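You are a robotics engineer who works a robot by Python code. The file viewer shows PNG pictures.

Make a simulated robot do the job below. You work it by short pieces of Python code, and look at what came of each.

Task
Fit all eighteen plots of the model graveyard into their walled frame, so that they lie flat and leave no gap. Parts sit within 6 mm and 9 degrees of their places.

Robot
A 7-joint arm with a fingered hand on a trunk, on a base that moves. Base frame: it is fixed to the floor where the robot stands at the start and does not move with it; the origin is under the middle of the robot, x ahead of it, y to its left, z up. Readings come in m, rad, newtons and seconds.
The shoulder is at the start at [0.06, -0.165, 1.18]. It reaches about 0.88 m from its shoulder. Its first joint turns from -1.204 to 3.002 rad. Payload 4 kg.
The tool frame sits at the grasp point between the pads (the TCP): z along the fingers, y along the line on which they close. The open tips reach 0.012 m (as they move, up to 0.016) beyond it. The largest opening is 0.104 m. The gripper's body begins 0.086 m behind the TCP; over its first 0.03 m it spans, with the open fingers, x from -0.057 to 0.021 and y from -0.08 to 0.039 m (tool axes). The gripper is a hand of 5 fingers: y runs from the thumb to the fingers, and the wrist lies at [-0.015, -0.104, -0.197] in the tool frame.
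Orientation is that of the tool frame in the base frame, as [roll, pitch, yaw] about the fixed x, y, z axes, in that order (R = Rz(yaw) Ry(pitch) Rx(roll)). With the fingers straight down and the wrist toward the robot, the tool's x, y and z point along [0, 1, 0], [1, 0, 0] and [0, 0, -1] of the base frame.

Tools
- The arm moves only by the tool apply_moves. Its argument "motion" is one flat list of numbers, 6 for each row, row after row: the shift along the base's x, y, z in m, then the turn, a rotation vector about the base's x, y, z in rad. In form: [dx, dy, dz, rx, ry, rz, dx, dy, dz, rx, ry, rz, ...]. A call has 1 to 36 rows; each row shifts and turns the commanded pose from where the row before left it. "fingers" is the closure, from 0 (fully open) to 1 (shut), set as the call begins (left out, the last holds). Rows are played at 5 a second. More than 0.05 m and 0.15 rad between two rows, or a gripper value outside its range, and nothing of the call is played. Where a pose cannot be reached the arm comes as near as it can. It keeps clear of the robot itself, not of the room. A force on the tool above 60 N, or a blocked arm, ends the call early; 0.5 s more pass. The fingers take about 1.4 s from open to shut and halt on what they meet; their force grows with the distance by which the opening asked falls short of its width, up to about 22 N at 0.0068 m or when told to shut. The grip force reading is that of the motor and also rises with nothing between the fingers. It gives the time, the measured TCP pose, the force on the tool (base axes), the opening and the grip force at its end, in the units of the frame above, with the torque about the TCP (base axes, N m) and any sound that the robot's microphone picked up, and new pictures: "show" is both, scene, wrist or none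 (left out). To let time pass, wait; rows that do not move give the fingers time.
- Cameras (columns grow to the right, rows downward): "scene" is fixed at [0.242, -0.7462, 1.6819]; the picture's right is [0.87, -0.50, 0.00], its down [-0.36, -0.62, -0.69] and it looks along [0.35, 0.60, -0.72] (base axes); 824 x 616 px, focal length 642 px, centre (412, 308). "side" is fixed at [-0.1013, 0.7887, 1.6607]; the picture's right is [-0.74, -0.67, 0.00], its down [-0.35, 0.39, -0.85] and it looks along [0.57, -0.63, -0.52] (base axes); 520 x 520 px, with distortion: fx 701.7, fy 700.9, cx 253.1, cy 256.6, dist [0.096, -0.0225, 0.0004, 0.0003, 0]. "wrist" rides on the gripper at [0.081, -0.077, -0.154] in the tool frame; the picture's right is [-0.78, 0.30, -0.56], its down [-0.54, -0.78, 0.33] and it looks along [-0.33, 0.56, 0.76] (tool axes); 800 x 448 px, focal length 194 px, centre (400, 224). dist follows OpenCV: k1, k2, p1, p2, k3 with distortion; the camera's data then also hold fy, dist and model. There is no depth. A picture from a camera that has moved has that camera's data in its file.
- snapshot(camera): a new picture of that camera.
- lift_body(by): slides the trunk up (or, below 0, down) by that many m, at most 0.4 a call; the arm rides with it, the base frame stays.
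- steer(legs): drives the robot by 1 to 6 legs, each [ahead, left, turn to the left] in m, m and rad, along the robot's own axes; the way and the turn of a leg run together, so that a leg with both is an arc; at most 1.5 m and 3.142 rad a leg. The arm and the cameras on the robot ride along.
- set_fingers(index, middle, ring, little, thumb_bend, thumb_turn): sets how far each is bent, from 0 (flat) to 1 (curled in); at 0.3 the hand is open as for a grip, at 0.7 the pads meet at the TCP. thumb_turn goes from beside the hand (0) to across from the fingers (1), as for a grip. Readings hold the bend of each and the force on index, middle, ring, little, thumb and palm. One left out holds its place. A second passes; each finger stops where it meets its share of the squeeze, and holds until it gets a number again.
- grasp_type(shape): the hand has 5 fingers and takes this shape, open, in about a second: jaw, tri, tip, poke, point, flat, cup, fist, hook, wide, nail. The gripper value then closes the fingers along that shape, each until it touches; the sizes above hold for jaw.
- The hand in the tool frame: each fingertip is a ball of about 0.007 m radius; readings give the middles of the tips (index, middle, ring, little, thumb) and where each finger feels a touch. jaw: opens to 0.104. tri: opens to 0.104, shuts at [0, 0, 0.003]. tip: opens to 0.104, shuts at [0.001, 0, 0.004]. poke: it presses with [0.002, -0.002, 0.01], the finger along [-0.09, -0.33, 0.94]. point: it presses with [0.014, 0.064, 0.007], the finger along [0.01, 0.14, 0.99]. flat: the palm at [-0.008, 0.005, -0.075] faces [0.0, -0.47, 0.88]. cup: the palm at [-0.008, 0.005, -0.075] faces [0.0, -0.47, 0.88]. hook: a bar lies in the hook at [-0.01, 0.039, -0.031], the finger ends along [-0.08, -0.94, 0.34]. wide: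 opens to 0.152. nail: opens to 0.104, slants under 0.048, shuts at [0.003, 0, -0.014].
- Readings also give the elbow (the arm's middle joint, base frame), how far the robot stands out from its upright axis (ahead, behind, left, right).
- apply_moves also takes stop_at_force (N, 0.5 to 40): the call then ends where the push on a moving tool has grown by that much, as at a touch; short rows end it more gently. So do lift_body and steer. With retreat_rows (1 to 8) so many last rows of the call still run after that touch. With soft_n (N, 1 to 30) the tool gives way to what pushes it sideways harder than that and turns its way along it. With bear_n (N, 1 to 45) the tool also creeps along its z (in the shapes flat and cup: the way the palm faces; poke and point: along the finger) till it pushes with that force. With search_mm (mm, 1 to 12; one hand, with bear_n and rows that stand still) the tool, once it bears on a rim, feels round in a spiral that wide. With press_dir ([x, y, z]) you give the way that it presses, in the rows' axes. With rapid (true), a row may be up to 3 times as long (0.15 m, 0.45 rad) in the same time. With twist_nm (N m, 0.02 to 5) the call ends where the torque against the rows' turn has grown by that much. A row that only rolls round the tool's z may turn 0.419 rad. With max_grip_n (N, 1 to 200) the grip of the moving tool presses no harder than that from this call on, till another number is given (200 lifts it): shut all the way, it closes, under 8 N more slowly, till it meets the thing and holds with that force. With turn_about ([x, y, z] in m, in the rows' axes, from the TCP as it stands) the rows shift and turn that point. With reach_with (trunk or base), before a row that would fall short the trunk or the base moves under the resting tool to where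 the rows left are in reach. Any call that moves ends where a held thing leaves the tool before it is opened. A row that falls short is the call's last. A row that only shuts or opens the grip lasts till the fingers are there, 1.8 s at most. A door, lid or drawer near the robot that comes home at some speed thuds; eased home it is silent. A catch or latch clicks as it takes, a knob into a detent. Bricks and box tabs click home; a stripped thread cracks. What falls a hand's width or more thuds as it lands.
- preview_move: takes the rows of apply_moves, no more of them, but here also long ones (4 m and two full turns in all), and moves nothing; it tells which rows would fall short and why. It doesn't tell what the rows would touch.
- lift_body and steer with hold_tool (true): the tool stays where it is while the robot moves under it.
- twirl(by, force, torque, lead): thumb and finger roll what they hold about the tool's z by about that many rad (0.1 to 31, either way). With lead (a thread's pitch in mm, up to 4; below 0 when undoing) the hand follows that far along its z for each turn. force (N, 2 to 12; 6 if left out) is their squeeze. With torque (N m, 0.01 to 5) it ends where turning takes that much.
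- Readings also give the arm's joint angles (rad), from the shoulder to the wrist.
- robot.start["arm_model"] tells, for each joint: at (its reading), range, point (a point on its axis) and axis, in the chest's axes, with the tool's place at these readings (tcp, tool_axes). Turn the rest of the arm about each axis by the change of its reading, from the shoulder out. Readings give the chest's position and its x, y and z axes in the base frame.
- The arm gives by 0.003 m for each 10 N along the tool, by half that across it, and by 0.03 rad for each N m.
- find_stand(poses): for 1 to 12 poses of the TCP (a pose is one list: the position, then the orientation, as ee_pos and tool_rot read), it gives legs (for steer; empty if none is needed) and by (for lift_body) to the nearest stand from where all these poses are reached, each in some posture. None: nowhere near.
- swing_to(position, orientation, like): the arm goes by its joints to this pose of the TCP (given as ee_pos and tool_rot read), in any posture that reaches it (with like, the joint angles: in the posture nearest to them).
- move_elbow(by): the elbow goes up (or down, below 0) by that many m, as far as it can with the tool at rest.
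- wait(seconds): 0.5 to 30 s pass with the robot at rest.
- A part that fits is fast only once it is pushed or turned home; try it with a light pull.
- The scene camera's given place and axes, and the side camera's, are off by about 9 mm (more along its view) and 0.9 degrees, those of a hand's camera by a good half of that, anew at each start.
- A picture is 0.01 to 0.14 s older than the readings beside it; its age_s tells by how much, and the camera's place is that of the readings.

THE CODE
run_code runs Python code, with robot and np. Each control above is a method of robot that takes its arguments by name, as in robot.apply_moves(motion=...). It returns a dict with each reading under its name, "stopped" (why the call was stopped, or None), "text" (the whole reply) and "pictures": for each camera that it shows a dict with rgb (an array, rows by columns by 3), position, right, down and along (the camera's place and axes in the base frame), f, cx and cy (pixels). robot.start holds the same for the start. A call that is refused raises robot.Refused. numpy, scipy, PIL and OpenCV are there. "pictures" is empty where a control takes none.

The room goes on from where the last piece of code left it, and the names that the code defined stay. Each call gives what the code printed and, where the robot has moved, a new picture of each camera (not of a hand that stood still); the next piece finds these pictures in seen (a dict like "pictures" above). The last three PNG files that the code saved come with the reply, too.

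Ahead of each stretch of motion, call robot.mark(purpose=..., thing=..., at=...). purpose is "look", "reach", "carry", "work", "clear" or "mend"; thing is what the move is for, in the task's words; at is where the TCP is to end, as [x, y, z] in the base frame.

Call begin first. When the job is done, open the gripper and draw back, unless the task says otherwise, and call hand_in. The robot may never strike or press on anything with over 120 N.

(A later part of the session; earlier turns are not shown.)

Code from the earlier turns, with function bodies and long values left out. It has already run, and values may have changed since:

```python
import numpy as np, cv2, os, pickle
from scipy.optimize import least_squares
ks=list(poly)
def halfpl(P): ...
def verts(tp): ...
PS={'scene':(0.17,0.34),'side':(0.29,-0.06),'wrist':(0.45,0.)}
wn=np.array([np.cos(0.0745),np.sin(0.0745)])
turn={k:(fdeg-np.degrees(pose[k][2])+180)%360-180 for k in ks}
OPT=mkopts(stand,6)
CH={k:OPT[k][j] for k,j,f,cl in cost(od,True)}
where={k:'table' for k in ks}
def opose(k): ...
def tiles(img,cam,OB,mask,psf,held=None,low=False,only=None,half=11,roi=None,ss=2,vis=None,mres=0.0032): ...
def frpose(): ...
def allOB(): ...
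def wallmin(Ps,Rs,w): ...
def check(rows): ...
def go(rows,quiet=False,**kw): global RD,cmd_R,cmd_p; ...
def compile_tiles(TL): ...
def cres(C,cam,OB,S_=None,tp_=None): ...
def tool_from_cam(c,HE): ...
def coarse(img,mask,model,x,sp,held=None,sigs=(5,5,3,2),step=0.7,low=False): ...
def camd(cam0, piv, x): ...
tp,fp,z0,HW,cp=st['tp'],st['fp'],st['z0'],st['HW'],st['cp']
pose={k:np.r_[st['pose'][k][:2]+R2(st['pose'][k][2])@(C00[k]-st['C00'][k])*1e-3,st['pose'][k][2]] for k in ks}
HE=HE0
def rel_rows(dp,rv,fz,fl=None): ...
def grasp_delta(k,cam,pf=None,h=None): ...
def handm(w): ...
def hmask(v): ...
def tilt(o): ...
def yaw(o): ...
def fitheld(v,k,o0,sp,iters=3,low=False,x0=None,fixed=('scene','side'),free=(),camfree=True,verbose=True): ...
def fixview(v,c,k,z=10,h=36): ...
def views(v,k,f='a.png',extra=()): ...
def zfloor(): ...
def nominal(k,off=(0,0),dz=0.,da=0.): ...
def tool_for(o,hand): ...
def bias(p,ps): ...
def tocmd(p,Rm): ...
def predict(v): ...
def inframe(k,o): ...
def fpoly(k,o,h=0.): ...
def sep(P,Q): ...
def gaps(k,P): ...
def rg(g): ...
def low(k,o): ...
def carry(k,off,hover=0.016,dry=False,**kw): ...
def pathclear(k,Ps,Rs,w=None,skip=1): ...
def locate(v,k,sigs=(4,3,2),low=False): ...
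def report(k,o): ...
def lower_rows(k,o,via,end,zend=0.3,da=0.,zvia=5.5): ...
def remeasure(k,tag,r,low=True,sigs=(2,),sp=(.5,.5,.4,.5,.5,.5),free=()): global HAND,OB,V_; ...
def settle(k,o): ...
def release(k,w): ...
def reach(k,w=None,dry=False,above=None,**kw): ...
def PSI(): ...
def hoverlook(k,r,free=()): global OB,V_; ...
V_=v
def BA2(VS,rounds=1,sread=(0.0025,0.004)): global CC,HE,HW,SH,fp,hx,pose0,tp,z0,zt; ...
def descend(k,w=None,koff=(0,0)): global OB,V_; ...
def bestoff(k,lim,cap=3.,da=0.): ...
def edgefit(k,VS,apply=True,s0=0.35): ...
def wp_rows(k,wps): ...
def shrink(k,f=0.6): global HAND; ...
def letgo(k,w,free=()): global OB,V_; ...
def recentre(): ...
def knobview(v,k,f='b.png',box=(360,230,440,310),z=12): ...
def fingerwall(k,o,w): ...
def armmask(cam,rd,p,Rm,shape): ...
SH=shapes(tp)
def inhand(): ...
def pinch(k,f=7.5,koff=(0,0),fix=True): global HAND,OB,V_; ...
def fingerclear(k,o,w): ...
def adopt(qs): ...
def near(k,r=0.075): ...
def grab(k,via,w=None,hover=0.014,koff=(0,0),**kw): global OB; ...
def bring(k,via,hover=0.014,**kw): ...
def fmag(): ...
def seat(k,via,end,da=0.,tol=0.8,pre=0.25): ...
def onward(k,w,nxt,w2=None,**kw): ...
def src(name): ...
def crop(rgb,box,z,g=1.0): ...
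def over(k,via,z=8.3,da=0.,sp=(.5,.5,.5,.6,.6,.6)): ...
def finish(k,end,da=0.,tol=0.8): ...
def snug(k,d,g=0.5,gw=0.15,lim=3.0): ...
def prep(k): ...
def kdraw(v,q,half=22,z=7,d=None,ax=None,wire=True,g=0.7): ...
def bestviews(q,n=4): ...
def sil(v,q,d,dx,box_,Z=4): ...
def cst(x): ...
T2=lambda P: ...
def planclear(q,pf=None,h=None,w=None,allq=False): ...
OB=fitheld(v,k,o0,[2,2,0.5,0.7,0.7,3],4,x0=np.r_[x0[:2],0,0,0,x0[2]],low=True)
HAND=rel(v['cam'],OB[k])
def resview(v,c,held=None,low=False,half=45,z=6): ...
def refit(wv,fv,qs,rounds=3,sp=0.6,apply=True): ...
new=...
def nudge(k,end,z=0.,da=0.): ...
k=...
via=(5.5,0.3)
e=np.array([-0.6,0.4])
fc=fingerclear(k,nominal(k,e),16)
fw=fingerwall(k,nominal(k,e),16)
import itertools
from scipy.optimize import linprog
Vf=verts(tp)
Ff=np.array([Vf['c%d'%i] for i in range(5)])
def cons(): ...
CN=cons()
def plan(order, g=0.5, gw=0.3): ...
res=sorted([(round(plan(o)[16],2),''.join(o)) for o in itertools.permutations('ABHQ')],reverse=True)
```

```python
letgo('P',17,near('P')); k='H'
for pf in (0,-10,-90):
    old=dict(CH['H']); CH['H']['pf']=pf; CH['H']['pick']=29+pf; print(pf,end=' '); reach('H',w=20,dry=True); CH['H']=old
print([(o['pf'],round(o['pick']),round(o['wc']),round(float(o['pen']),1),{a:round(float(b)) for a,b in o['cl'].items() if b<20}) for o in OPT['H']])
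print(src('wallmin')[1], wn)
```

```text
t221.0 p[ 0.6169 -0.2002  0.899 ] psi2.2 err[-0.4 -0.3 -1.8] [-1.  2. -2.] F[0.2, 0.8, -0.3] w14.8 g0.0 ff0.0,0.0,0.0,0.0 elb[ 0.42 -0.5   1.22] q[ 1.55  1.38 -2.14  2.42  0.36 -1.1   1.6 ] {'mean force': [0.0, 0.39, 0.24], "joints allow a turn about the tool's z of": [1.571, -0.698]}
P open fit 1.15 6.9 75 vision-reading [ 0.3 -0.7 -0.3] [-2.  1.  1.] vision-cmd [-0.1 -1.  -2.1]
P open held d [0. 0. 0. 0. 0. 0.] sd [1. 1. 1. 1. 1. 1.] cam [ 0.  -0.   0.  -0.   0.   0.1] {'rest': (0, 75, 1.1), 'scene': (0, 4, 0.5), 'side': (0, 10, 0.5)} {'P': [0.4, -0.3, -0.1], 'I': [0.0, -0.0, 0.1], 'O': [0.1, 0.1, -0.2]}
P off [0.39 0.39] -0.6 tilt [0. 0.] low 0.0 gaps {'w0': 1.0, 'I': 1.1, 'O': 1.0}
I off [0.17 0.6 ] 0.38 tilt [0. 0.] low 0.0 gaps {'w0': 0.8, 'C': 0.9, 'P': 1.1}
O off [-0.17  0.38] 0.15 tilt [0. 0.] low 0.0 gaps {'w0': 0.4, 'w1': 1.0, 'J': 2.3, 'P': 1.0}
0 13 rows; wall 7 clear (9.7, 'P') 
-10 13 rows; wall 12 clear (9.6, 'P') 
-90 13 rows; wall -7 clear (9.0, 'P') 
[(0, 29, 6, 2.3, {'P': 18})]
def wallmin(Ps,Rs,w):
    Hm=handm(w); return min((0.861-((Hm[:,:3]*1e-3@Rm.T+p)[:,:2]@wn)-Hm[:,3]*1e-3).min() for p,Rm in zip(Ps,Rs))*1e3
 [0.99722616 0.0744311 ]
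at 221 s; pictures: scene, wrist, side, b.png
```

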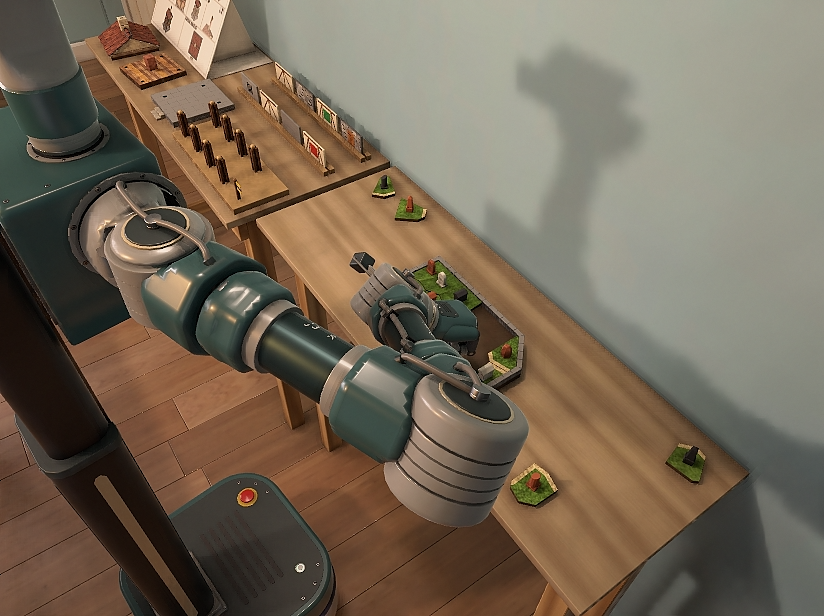

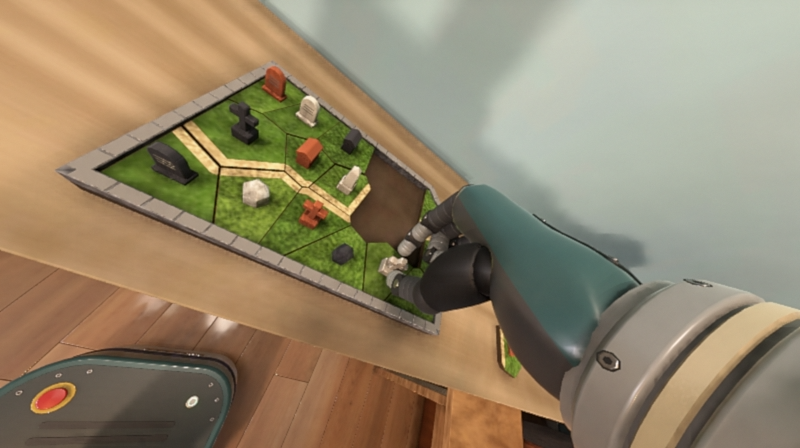

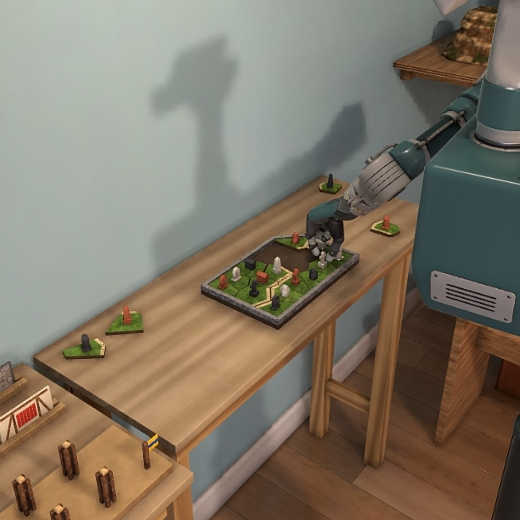

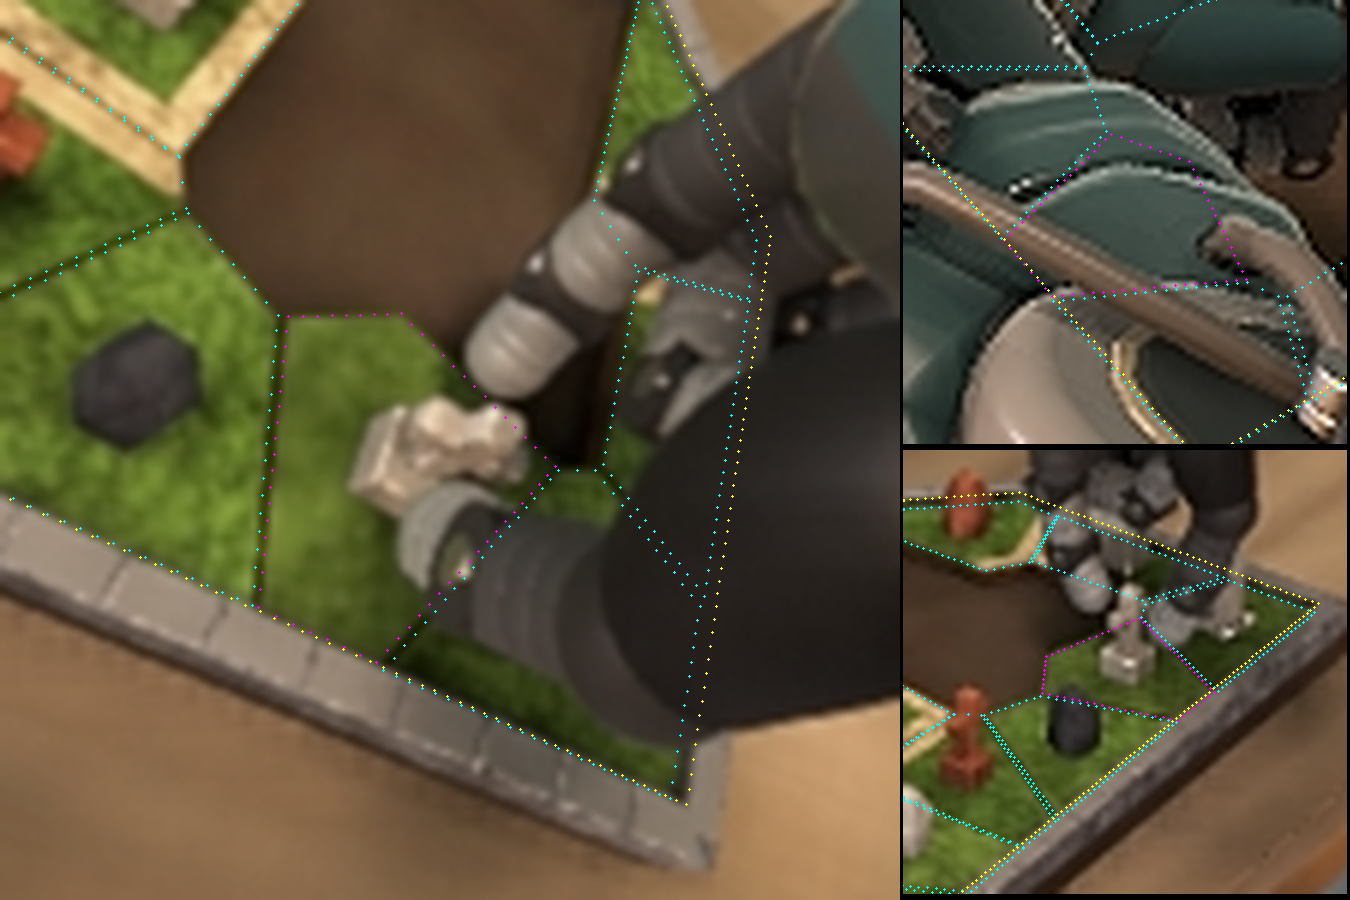

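```python
CH['H']['pf']=-8; CH['H']['pick']=21
p_keep=pose['H'].copy(); pose['H'][0]-=0.003
r=reach('H',w=21); pose['H']=p_keep
if r: hoverlook('H',r); prep('H'); print('wall now',wallmin([tool_from_cam(V_['cam'],HE)[0]],[tool_from_cam(V_['cam'],HE)[1]],21))
```

```text
13 rows; wall 14 clear (9.9, 'P') 
t224.1 p[ 0.8366 -0.5206  0.9069] psi21.3 err[ 1.8 -1.7 -4.8] [ 2. -3.  5.] F[-0.1, 0.8, 0.1] w17.7 g0.0 ff0.1,0.0,0.0,0.0 elb[ 0.45 -0.48  1.21] q[ 1.46  1.28 -1.88  0.9   2.34 -0.73 -0.9 ] {"joints allow a turn about the tool's z of": [0.349, -0.349]}
H hover fit 0.73 5.5 6 vision-reading [-1.  -0.4  0.4] [ -9. -13.  -3.] vision-cmd [ 0.8 -2.2 -4.4]
H hover held d [0. 0. 0. 0. 0. 0.] sd [1. 1. 1. 1. 1. 1.] cam [-0.  -0.1 -0.1  0.1 -0.5  0. ] {'rest': (0, 6, 0.7)} {'H': [0.0, 0.0, -0.0]}
to go [  1.5   2.2 -22. ] [ 5. 23. -2.]
{'pf': -8, 'pick': 21, 'w': 9.7, 'h': 22, 'pen': np.float64(2.2622201228907786), 'cl': {'A': np.float64(22.508022016889434), 'B': np.float64(56.77916302731812), 'E': np.float64(30.10050687077674), 'I': np.float64(61.74761928151989), 'J': np.float64(25.32253236196002), 'O': np.float64(31.54523759089497), 'P': np.float64(18.390307792034818), 'Q': np.float64(35.91265128259607)}, 'wc': np.float64(6.124612373449204), 'd': (np.float64(0.6128928687229575), np.float64(0.30318691201040116))}
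3 ((1.25, 2.5), {'E': 1.4, 'J': 3.9, 'O': 3.4, 'P': 1.4})
5 ((2.0, 4.25), {'E': 1.7, 'J': 5.6, 'O': 4.8, 'P': 1.6})
8 ((3.25, 7.0), {'E': 2.1, 'O': 7.1, 'P': 2.1})
[[  59.2 -190.3]
 [  47.9 -230.9]
 [  51.6 -238.9]
 [  97.  -237.3]
 [ 105.9 -223.1]
 [  99.1 -198.6]] [  76.37448974 -216.98867327]
wall now 14.881853305203432
at 224 s; pictures: scene, wrist, side, a.png, c.png
```

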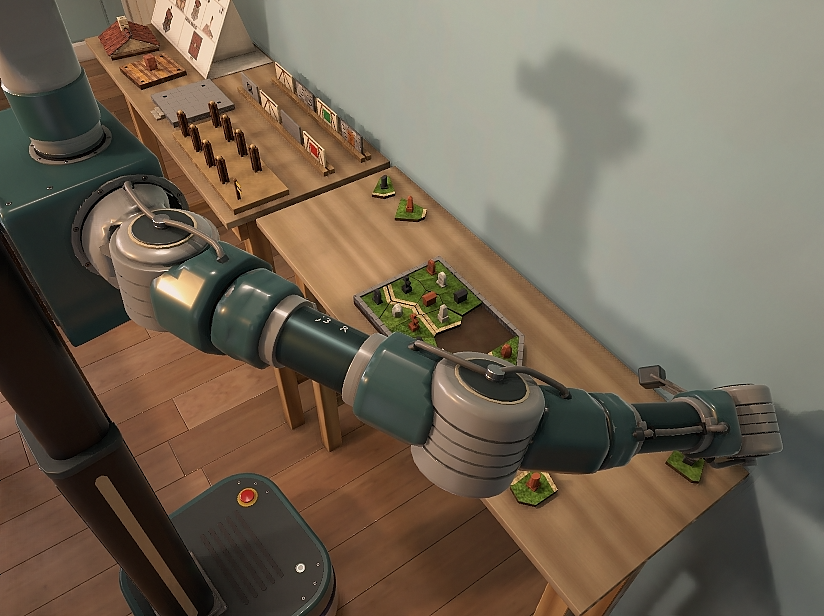

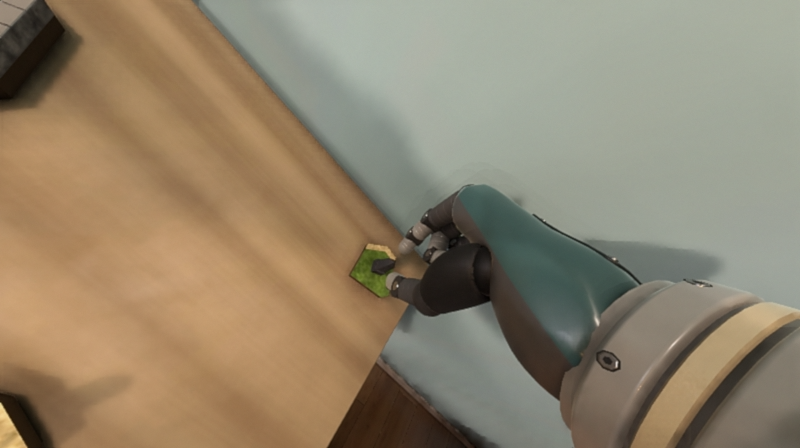

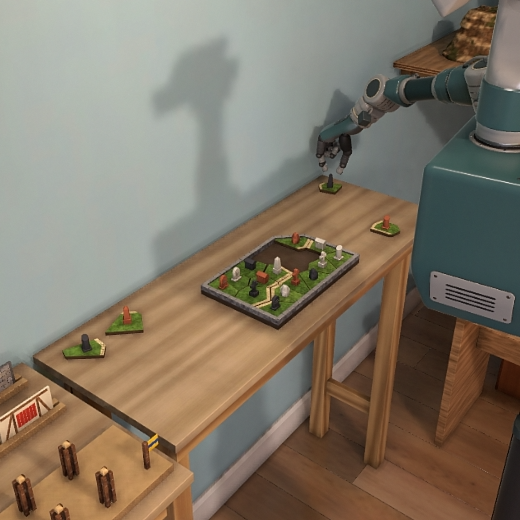

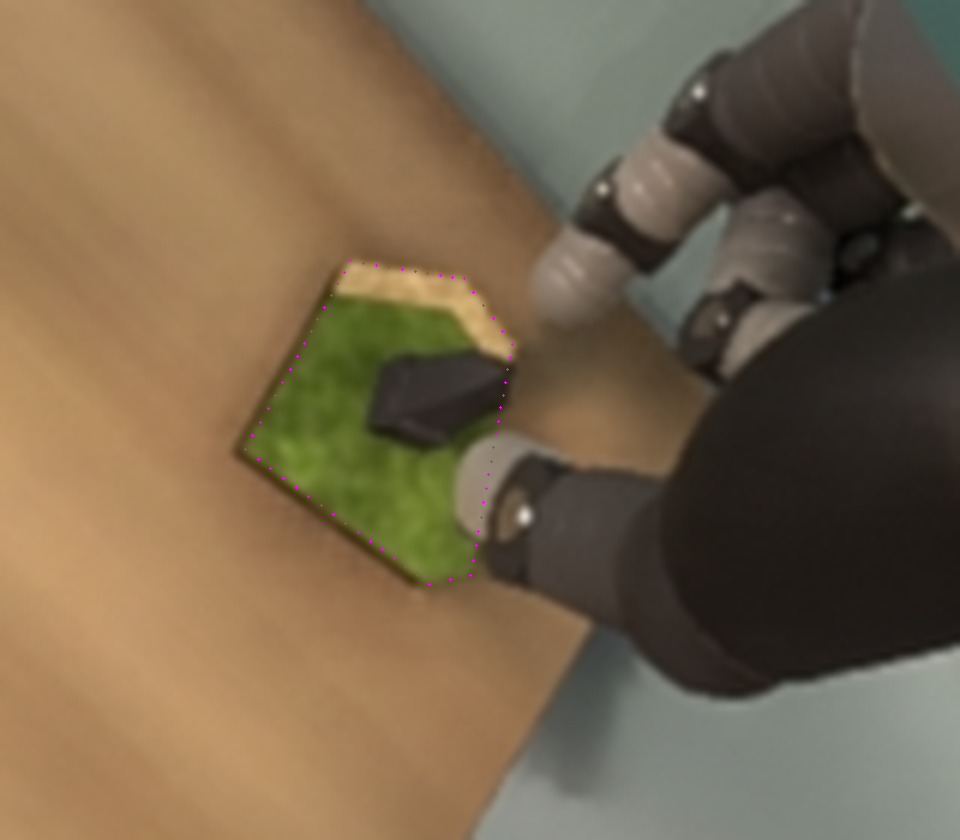

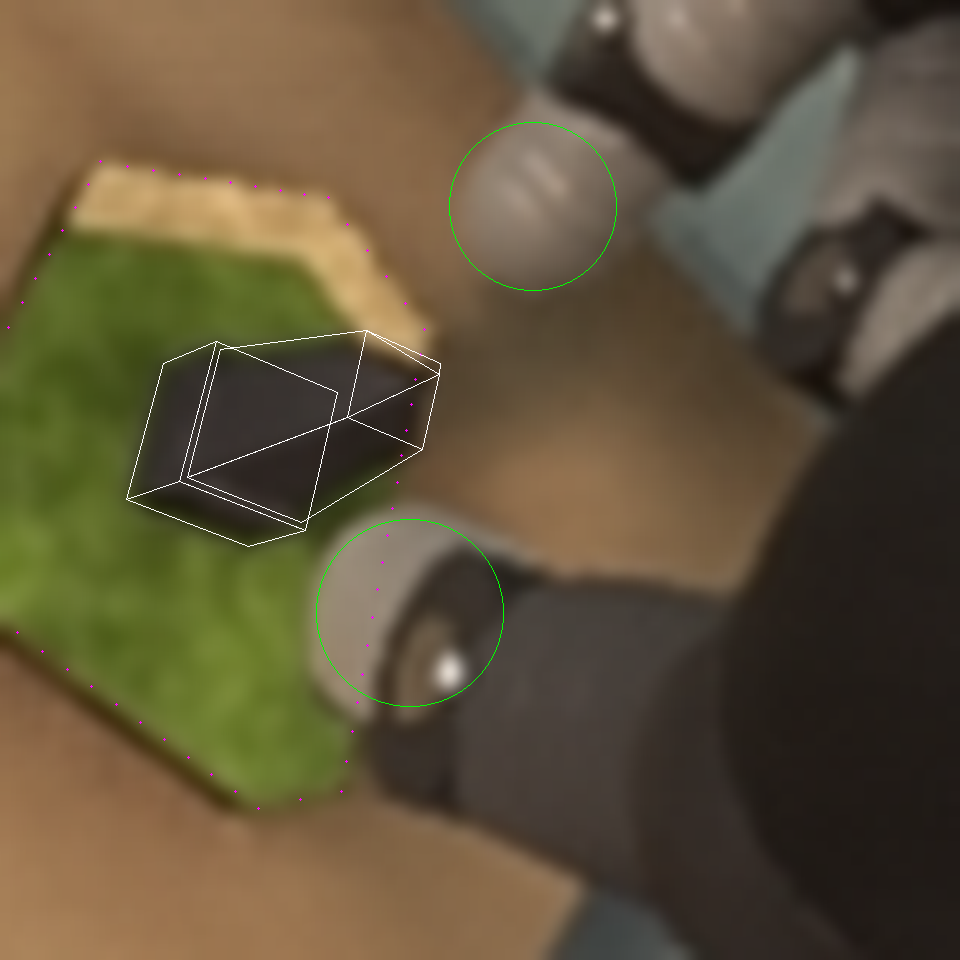

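```python
def locate_t(v):
    v.pop('cam',None); c0=predict(v); p_,_=tool_from_cam(c0,HE); O_=allOB(); m=hmask(v); sp=np.array([3,3,3,.5,.5,1.])
    x=coarse(v['rgb'],m,lambda x:(camd(c0,p_,x),O_),np.zeros(6),sp*[1,1,1,.4,.4,.4],sigs=(3,2))
    for it in range(3):
        C=compile_tiles(tiles(v['rgb'],camd(c0,p_,x),O_,m,PS['wrist'],half=7,mres=0.002)); O2=dict(O_,fr=frpose())
        o=least_squares(lambda x:np.r_[cres(C,camd(c0,p_,x),O2),x/sp],x,loss='soft_l1',f_scale=1.5); x=o.x
    v['cam']=camd(c0,p_,x); print('t-fit',x.round(1),np.sqrt(np.mean(o.fun**2)).round(2)); return v['cam']
locate_t(V_); dp,rv,pd=grasp_delta(k,V_['cam']); print((dp*1e3).round(1),(rv*1e3).round(0))
t=check(rel_rows(dp,rv,[.27,.36,.26,.11],[.7,.3,0,0])); print(t); turn['H']=np.degrees(fp[2])-8-21
if not t and np.abs(rv).max()<0.018: o=grab('H',(4.0,9.0),w=21.5,hover=0.013)
```

```text
t-fit [ 0.4 -0.8  0.2  0.  -0.2 -0.5] 0.78
[  0.8   2.5 -22.4] [-2.  4. -4.]

t225.4 p[ 0.8362 -0.5189  0.8877] psi20.6 err[ 0.6 -2.5 -1.7] [-5.  0. -2.] F[-0.1, -0.2, 0.2] w17.7 g0.1 ff0.1,0.0,0.0,0.0 elb[ 0.45 -0.48  1.2 ] q[ 1.39  1.25 -1.86  0.88  2.37 -0.69 -0.92] {"joints allow a turn about the tool's z of": [0.175, -0.349]}
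H down fit 0.82 5.9 5 vision-reading [-1.1  0.6  1.3] [-6.  5. -3.] vision-cmd [-0.5 -1.9 -0.3]
left to go, tool axes [-1.2  1.7  3.8] [11. -5. 10.]
H edges [0.07 0.11 0.04 0.05 0.09 0.08] pose [-0.1  -0.02  0.07]
not closing
at 225 s; pictures: scene, wrist, side, c.png
```

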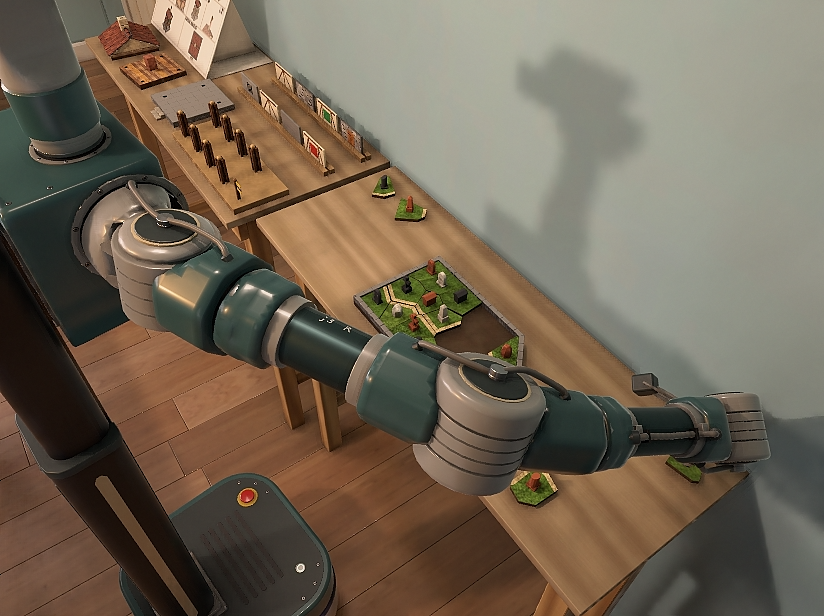

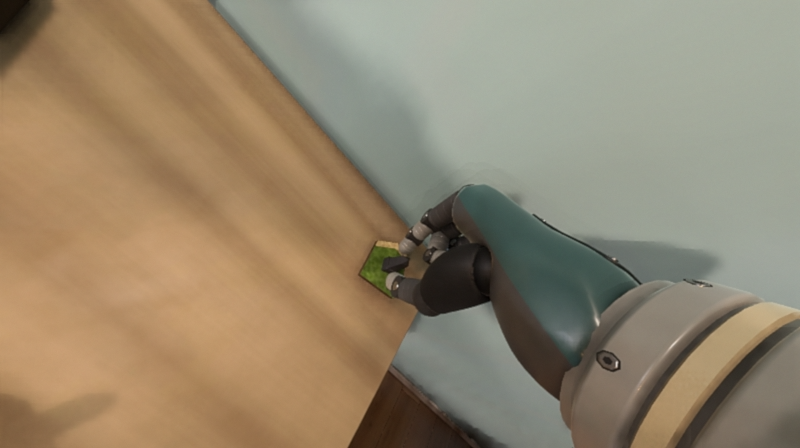

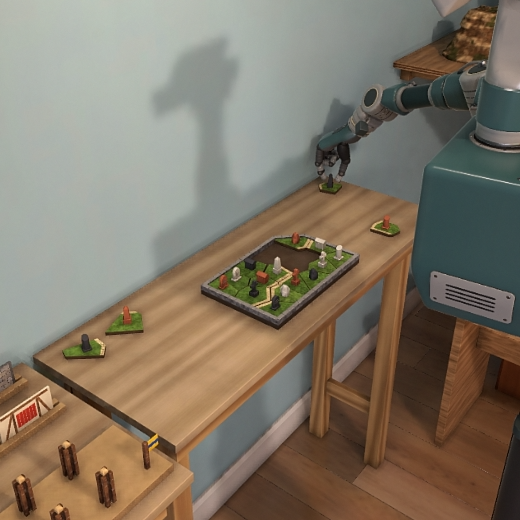

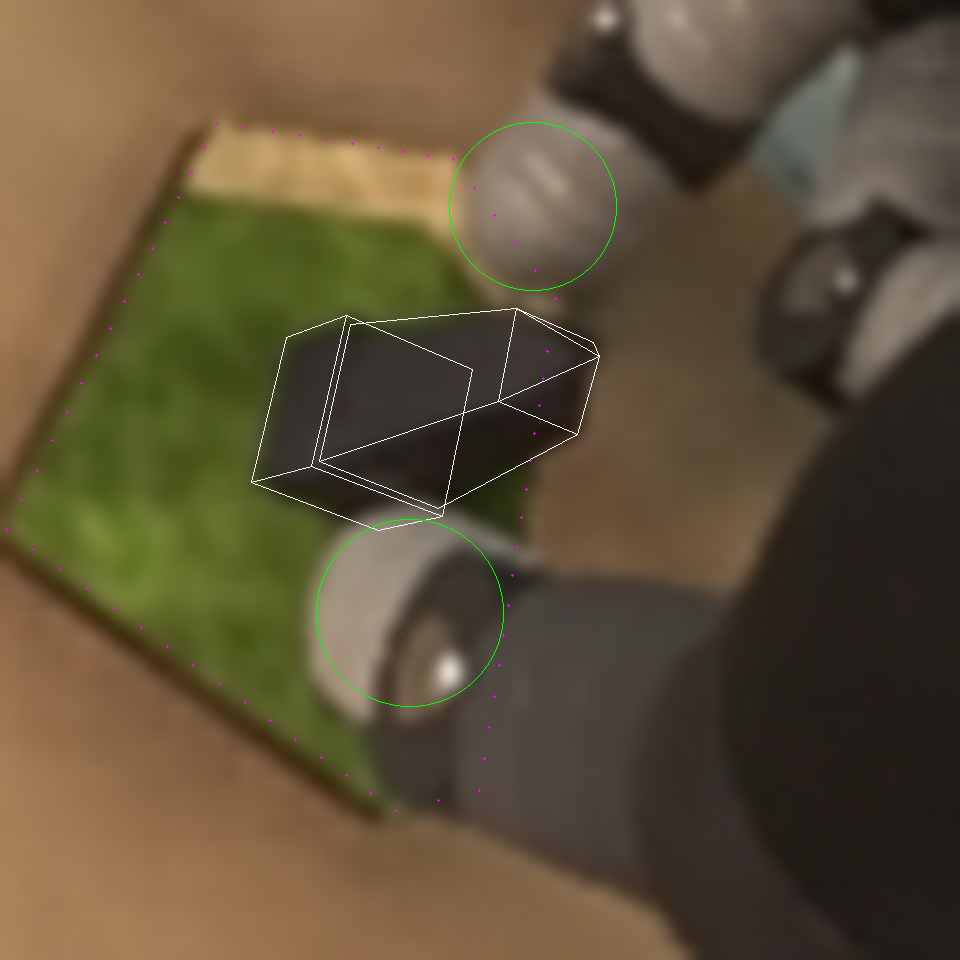

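```python
r=pinch(k)
if np.abs(tilt(OB[k])).max()<4 and r['width']>0.001 and min(r['finger forces'][0],r['finger forces'][4])>1.2: o=bring(k,(4.0,9.0),0.013)
```

```text
t227.8 p[ 0.838  -0.5183  0.8846] psi21.4 err[ 0.5 -1.3 -0.9] [-2.  1. -0.] F[-0.1, -0.2, 0.1] w3.8 g7.2 ff6.9,0.0,0.0,7.1 elb[ 0.46 -0.48  1.2 ] q[ 1.36  1.24 -1.84  0.85  2.41 -0.71 -0.97] {'mean force': [0.0, -0.08, 0.28], 'touch': [[0.001, 0.0052, 0.0048], None, None, None, [0.0013, -0.0048, 0.0033]], "joints allow a turn about the tool's z of": [0.349, -0.349]}
H shut no landmarks
H shut held d [ 0.18  0.7   0.57  0.33  0.54 -1.96] sd [0.53 0.44 0.51 0.33 0.29 0.18] cam [ 0.6 -0.5 -1.  -0.2 -0.1 -0.1] {'held': (8, 8, 0.6), 'scene': (3, 3, 0.3), 'side': (2, 2, 0.5)} {}
tilt [ 1.  -0.7] lowest corner over table 0.59 in hand [ 0.4 -0.4 23.5] [0.0012, 0.0088, 0.0052] [0.001, -0.0112, 0.0027]
14 rows; wall 11 clear (18.1, 'P') 
t231.8 p[ 0.6648 -0.2069  0.9067] psi0.4 err[-0.5 -1.9 -1.6] [-1.  0.  1.] F[-0.5, 0.8, -0.4] w3.4 g7.4 ff6.7,0.1,0.1,6.9 elb[ 0.44 -0.49  1.22] q[ 1.6   1.31 -2.09  2.29  0.53 -1.08  1.53] {'touch': [[0.0008, 0.0041, 0.0052], None, None, None, [0.0009, -0.0055, 0.0042]], "joints allow a turn about the tool's z of": [1.745, -0.698]}
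H over fit 1.33 7.0 101 vision-reading [-0.8  1.5  0.4] [ 2.  5. -0.] vision-cmd [-1.3 -0.4 -1.2]
H over held d [-0.64  0.74  0.94  0.37  0.54 -0.04] sd [0.18 0.18 0.39 0.35 0.2  0.15] cam [ 0.   0.  -0.1 -0.1 -0.2  0. ] {'held': (8, 8, 0.6), 'rest': (0, 101, 1.3), 'scene': (0, 4, 0.3), 'side': (3, 14, 0.5)} {'E': [-0.2, -0.1, 0.1], 'J': [0.2, -0.3, -0.0], 'O': [0.3, -0.2, 0.2], 'P': [-0.1, -0.2, 0.3]}
H off [ 1.82 10.11] -0.05 tilt [ 1.3 -0.8] low 11.74 gaps {'E': 5.1, 'O': 7.0, 'P': -0.3}
[ 1.1 -1.  22.5] {'E': (array([-0.12,  0.31]), -0.14), 'J': (array([ 0.91, -0.55]), 0.2), 'O': (array([0.12, 0.17]), 0.56), 'P': (array([0.31, 0.21]), -0.03)}
at 232 s; pictures: scene, wrist, side, a.png, b.png
```

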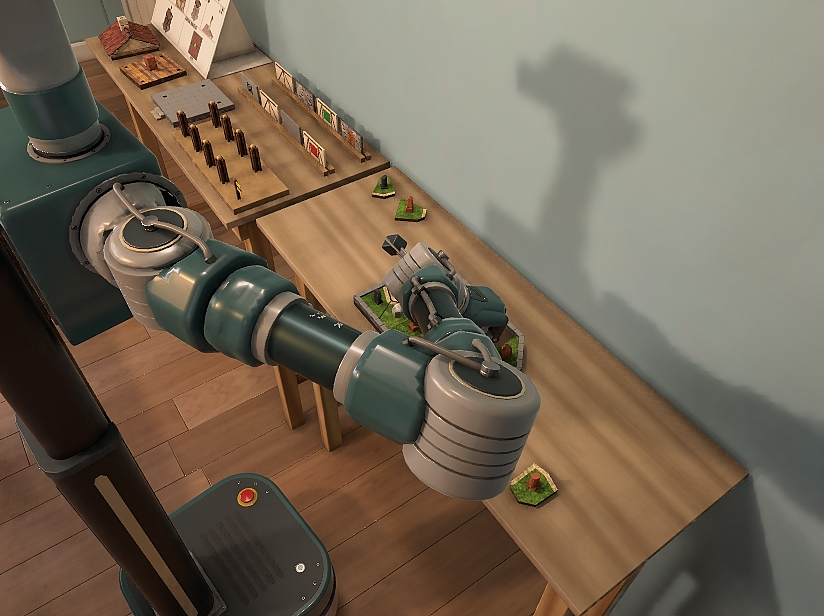

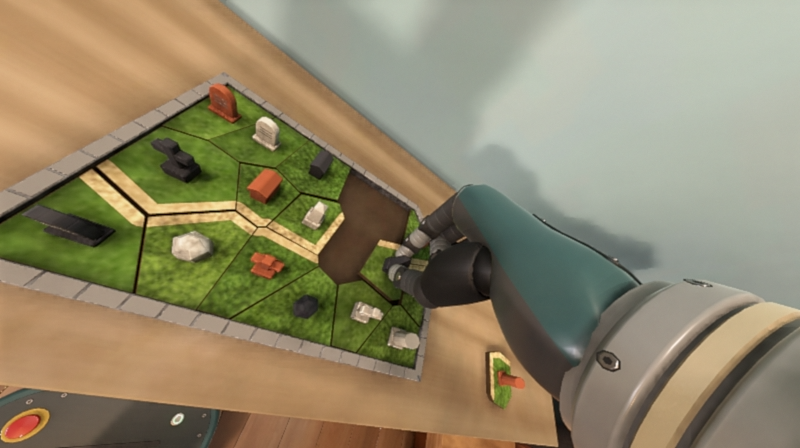

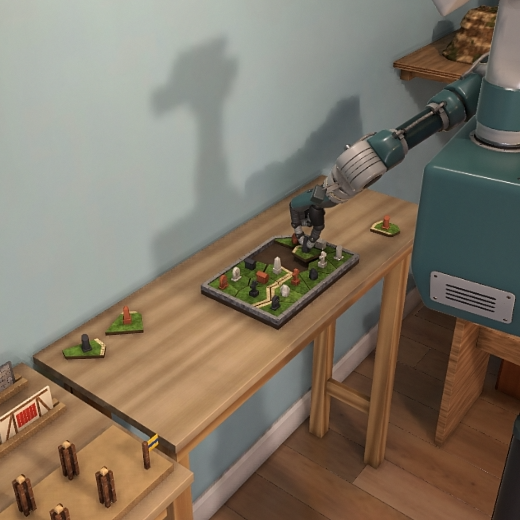

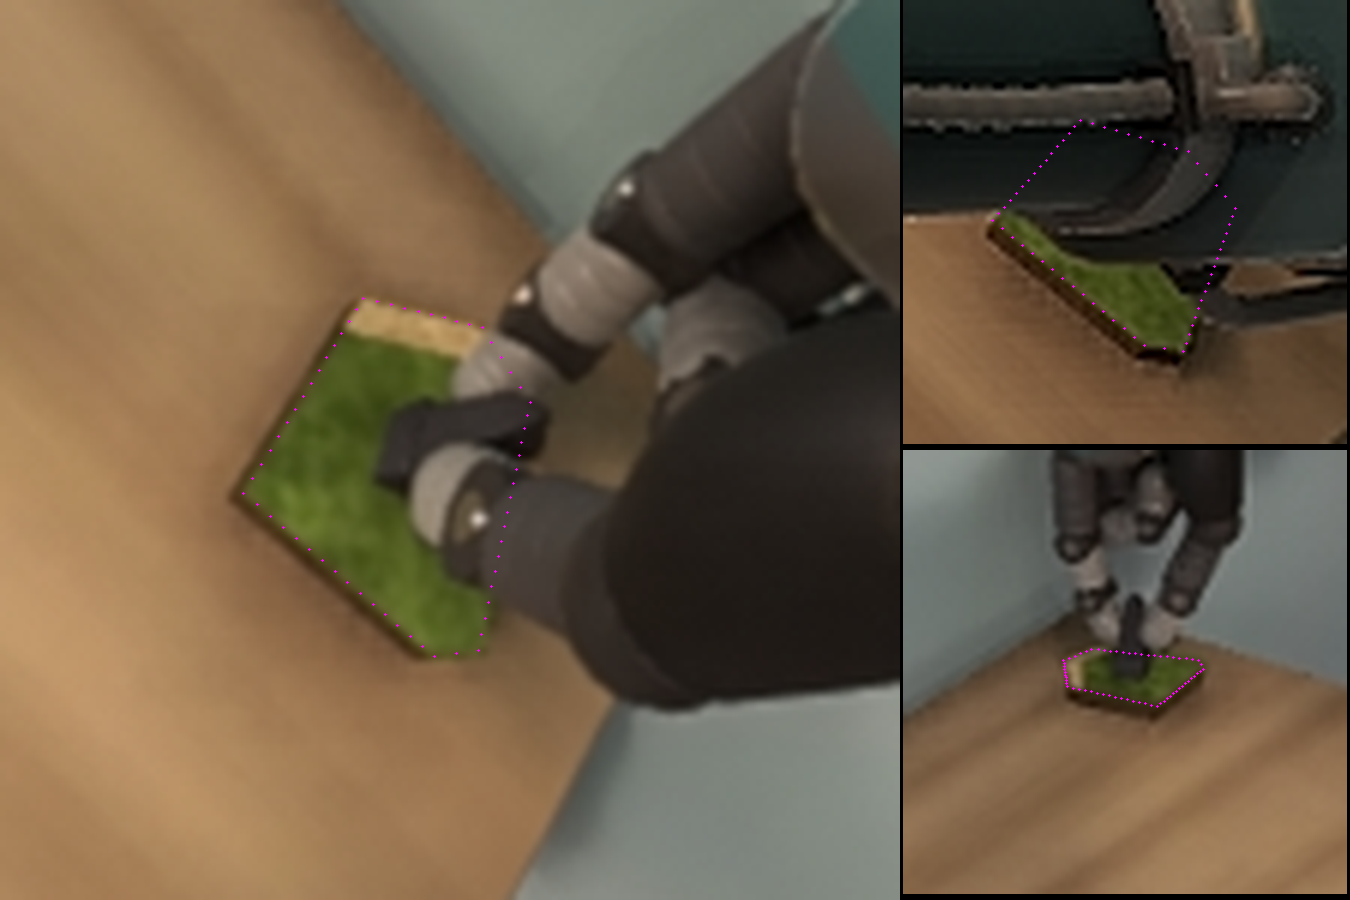

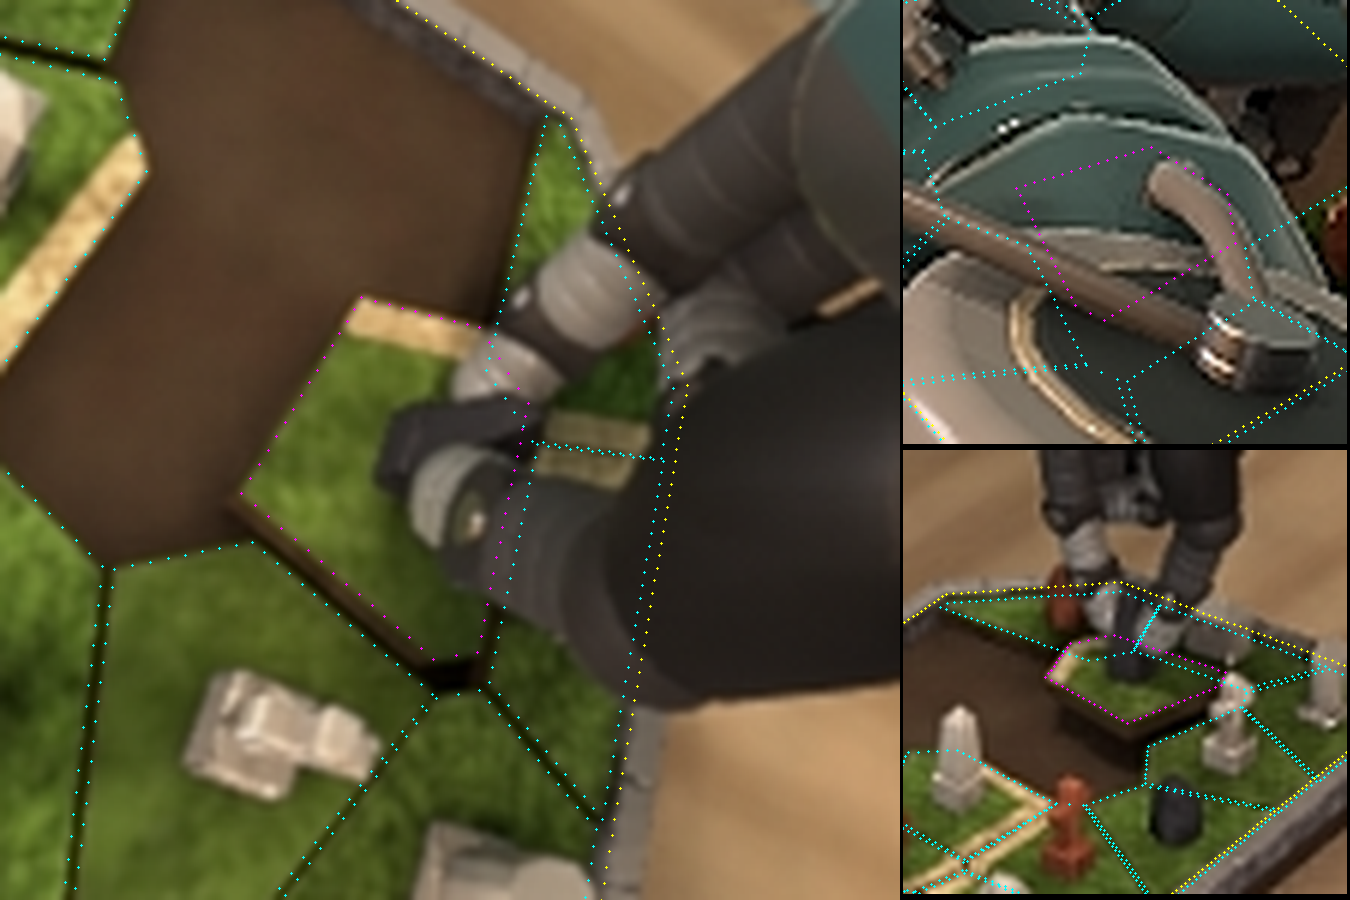

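```python
via=(4.7,10.0); e=np.array([-1.4,-1.3]); print(rg(gaps(k,SH[k]+np.array(via))),rg(gaps(k,SH[k]+e)))
fc=fingerclear(k,nominal(k,e),18); print(fc)
if min(fc.values())>2: print(seat(k,via,e,pre=0.38))
```

```text
{'E': 2.2, 'P': 2.8} {'E': 1.4, 'J': 0.5, 'O': -0.9, 'P': -0.1}
{'E': 26.7, 'J': 23.8, 'O': 25.3, 'P': 10.2}
gaps via {'E': 2.2, 'P': 2.8} end {'E': 1.4, 'J': 0.5, 'O': -0.9, 'P': -0.1} fingers {'E': 28.4, 'J': 23.5, 'O': 27.1, 'P': 12.8} 47.5
t233.1 p[ 0.6641 -0.2129  0.896 ] psi0.4 err[-0.5 -1.  -1.2] [-6.  1. -1.] F[-0.5, -0.6, -0.3] w3.4 g7.6 ff6.7,0.0,0.0,6.9 elb[ 0.44 -0.49  1.22] q[ 1.57  1.31 -2.1   2.28  0.46 -1.07  1.55] {'touch': [[0.0004, 0.0047, 0.0053], None, None, None, [0.0008, -0.004, 0.0048]], "joints allow a turn about the tool's z of": [1.745, -0.698]}
H low fit 1.55 8.6 101 vision-reading [ 0.1 -0.1 -0.7] [ 1. 11.  0.] vision-cmd [-0.4 -1.1 -1.9]
H low held d [-0.06  0.09  0.26 -0.27  0.03 -0.13] sd [0.15 0.16 0.3  0.33 0.22 0.14] cam [ 0.  -0.1 -0.2 -0.3 -0.7  0. ] {'held': (8, 8, 0.6), 'rest': (0, 104, 1.3), 'scene': (0, 5, 0.4), 'side': (2, 12, 0.6)} {'E': [-0.0, 0.1, -0.2], 'J': [-0.0, -0.1, 0.1], 'O': [0.1, -0.2, -0.0], 'P': [0.1, -0.1, -0.1]}
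H off [1.49 2.16] -0.32 tilt [0.5 0.8] low 0.59 gaps {'E': 0.8, 'J': 3.6, 'O': 3.0, 'P': 1.6}
t233.8 p[ 0.6618 -0.2156  0.8956] psi0.9 err[-0.1  0.1 -0.6] [-6.  2.  2.] F[1.2, 0.2, 1.6] w3.1 g7.2 ff7.4,0.0,0.0,7.0 elb[ 0.43 -0.49  1.22] q[ 1.56  1.34 -2.1   2.28  0.45 -1.05  1.54] {'touch': [[0.0007, 0.0038, 0.0049], None, None, None, [0.0004, -0.0058, 0.004]], "joints allow a turn about the tool's z of": [1.745, -0.698]}
H set fit 1.36 7.7 102 vision-reading [ 0.4 -0.6 -1.3] [0. 7. 1.] vision-cmd [ 0.3 -0.5 -1.9]
H set held d [ 0.15  0.03 -0.16  0.17  0.2   0.38] sd [0.13 0.14 0.26 0.29 0.19 0.13] cam [ 0.  -0.1 -0.1 -0.1 -0.4 -0. ] {'held': (8, 8, 0.7), 'rest': (0, 103, 1.3), 'scene': (0, 5, 0.4), 'side': (3, 13, 0.6)} {'E': [-0.4, -0.1, -0.1], 'J': [0.2, -0.4, -0.2], 'O': [-0.1, -0.2, -0.2], 'P': [-0.6, 0.2, 0.2]}
H off [-0.55 -0.63] 0.95 tilt [ 0.4 -0.4] low -0.22 gaps {'E': 0.8, 'J': 1.0, 'O': 0.2, 'P': 0.0}
False
at 234 s; pictures: scene, wrist, side, a.png
```

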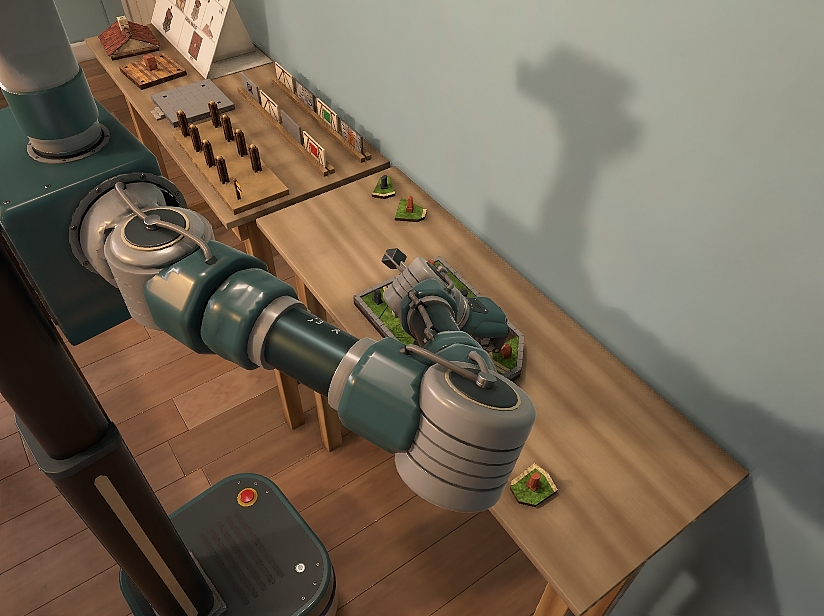

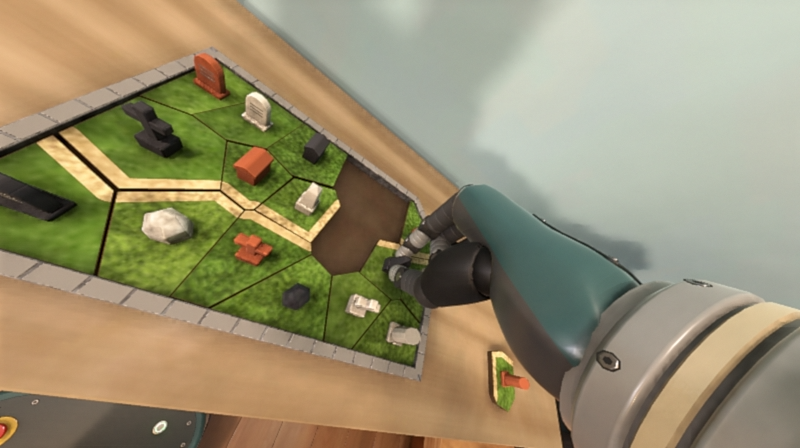

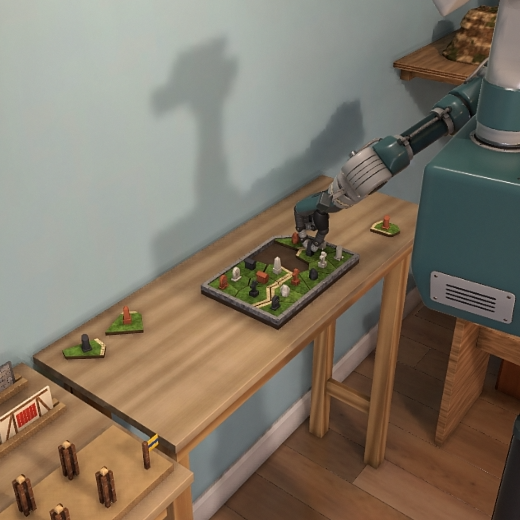

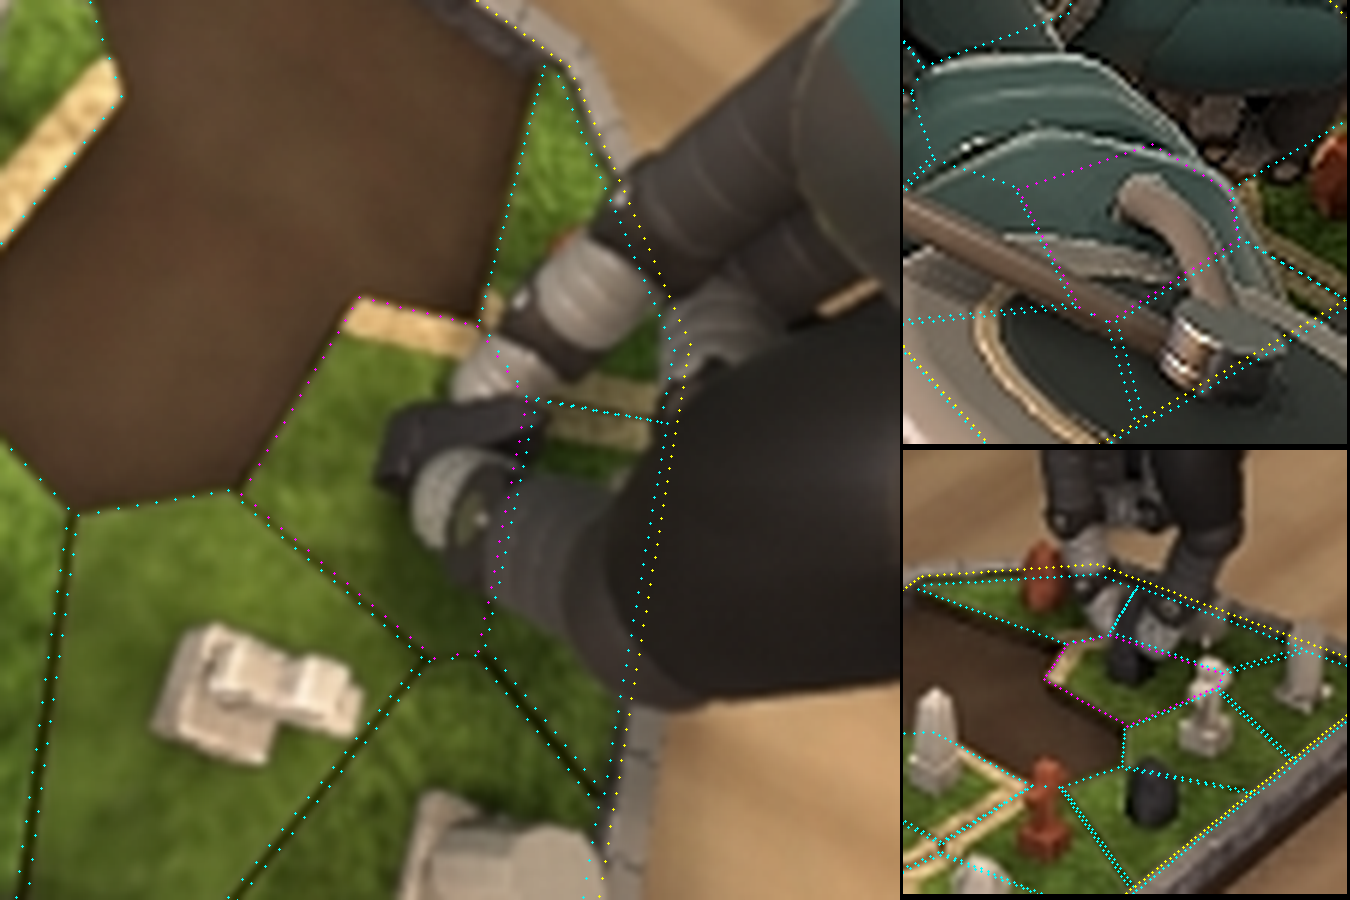

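```python
robot.mark(purpose='work',thing='plot with the black obelisk',at=[float(a) for a in tool_for(nominal(k,(-1.5,-1.5)),HAND)[0]])
nr=near(k); r=go(wp_rows(k,[((-1.8,-1.9),0.7,-0.3),((-2.1,-2.3),0.2,-0.3)])); o=remeasure(k,'home',r,sigs=None,sp=(.6,.6,.3,.4,.4,.5),free=nr); adopt(nr); views(V_,k); print({q:inframe(q,opose(q)) for q in nr})
```

```text
t234.4 p[ 0.6614 -0.2168  0.8961] psi-0.3 err[ 1.1  0.6 -0.2] [-3. -0.  3.] F[2.1, 1.0, -0.1] w3.1 g7.5 ff8.5,0.1,0.0,6.4 elb[ 0.43 -0.49  1.22] q[ 1.56  1.33 -2.1   2.29  0.43 -1.08  1.57] {'touch': [[0.001, 0.0052, 0.0051], None, None, None, [0.0008, -0.0048, 0.0021]], "joints allow a turn about the tool's z of": [1.745, -0.698]}
H home fit 1.37 7.4 101 vision-reading [ 0.  -0.4 -0.8] [-2.  1. -0.] vision-cmd [ 1.2  0.2 -1. ]
H home held d [ 0.53  0.6   0.02  0.4  -0.35  0.27] sd [0.14 0.15 0.25 0.31 0.21 0.13] cam [0.  0.  0.  0.1 0.2 0. ] {'held': (8, 8, 1.0), 'rest': (0, 101, 1.3), 'scene': (0, 5, 0.5), 'side': (3, 13, 0.6)} {'E': [0.1, -0.1, 0.2], 'J': [-0.2, -0.1, -0.1], 'O': [0.0, -0.1, -0.1], 'P': [-0.0, 0.1, 0.1]}
H off [-0.48 -1.05] 0.2 tilt [-1.  -0.8] low 0.37 gaps {'E': 0.1, 'J': 1.2, 'O': 0.4, 'P': 1.2}
{'E': (array([-0.5 ,  0.29]), -0.25), 'J': (array([ 0.86, -1.13]), -0.2), 'O': (array([ 0.08, -0.27]), 0.06), 'P': (array([-0.14,  0.38]), 0.45)}
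at 234 s; pictures: scene, wrist, side, a.png
```

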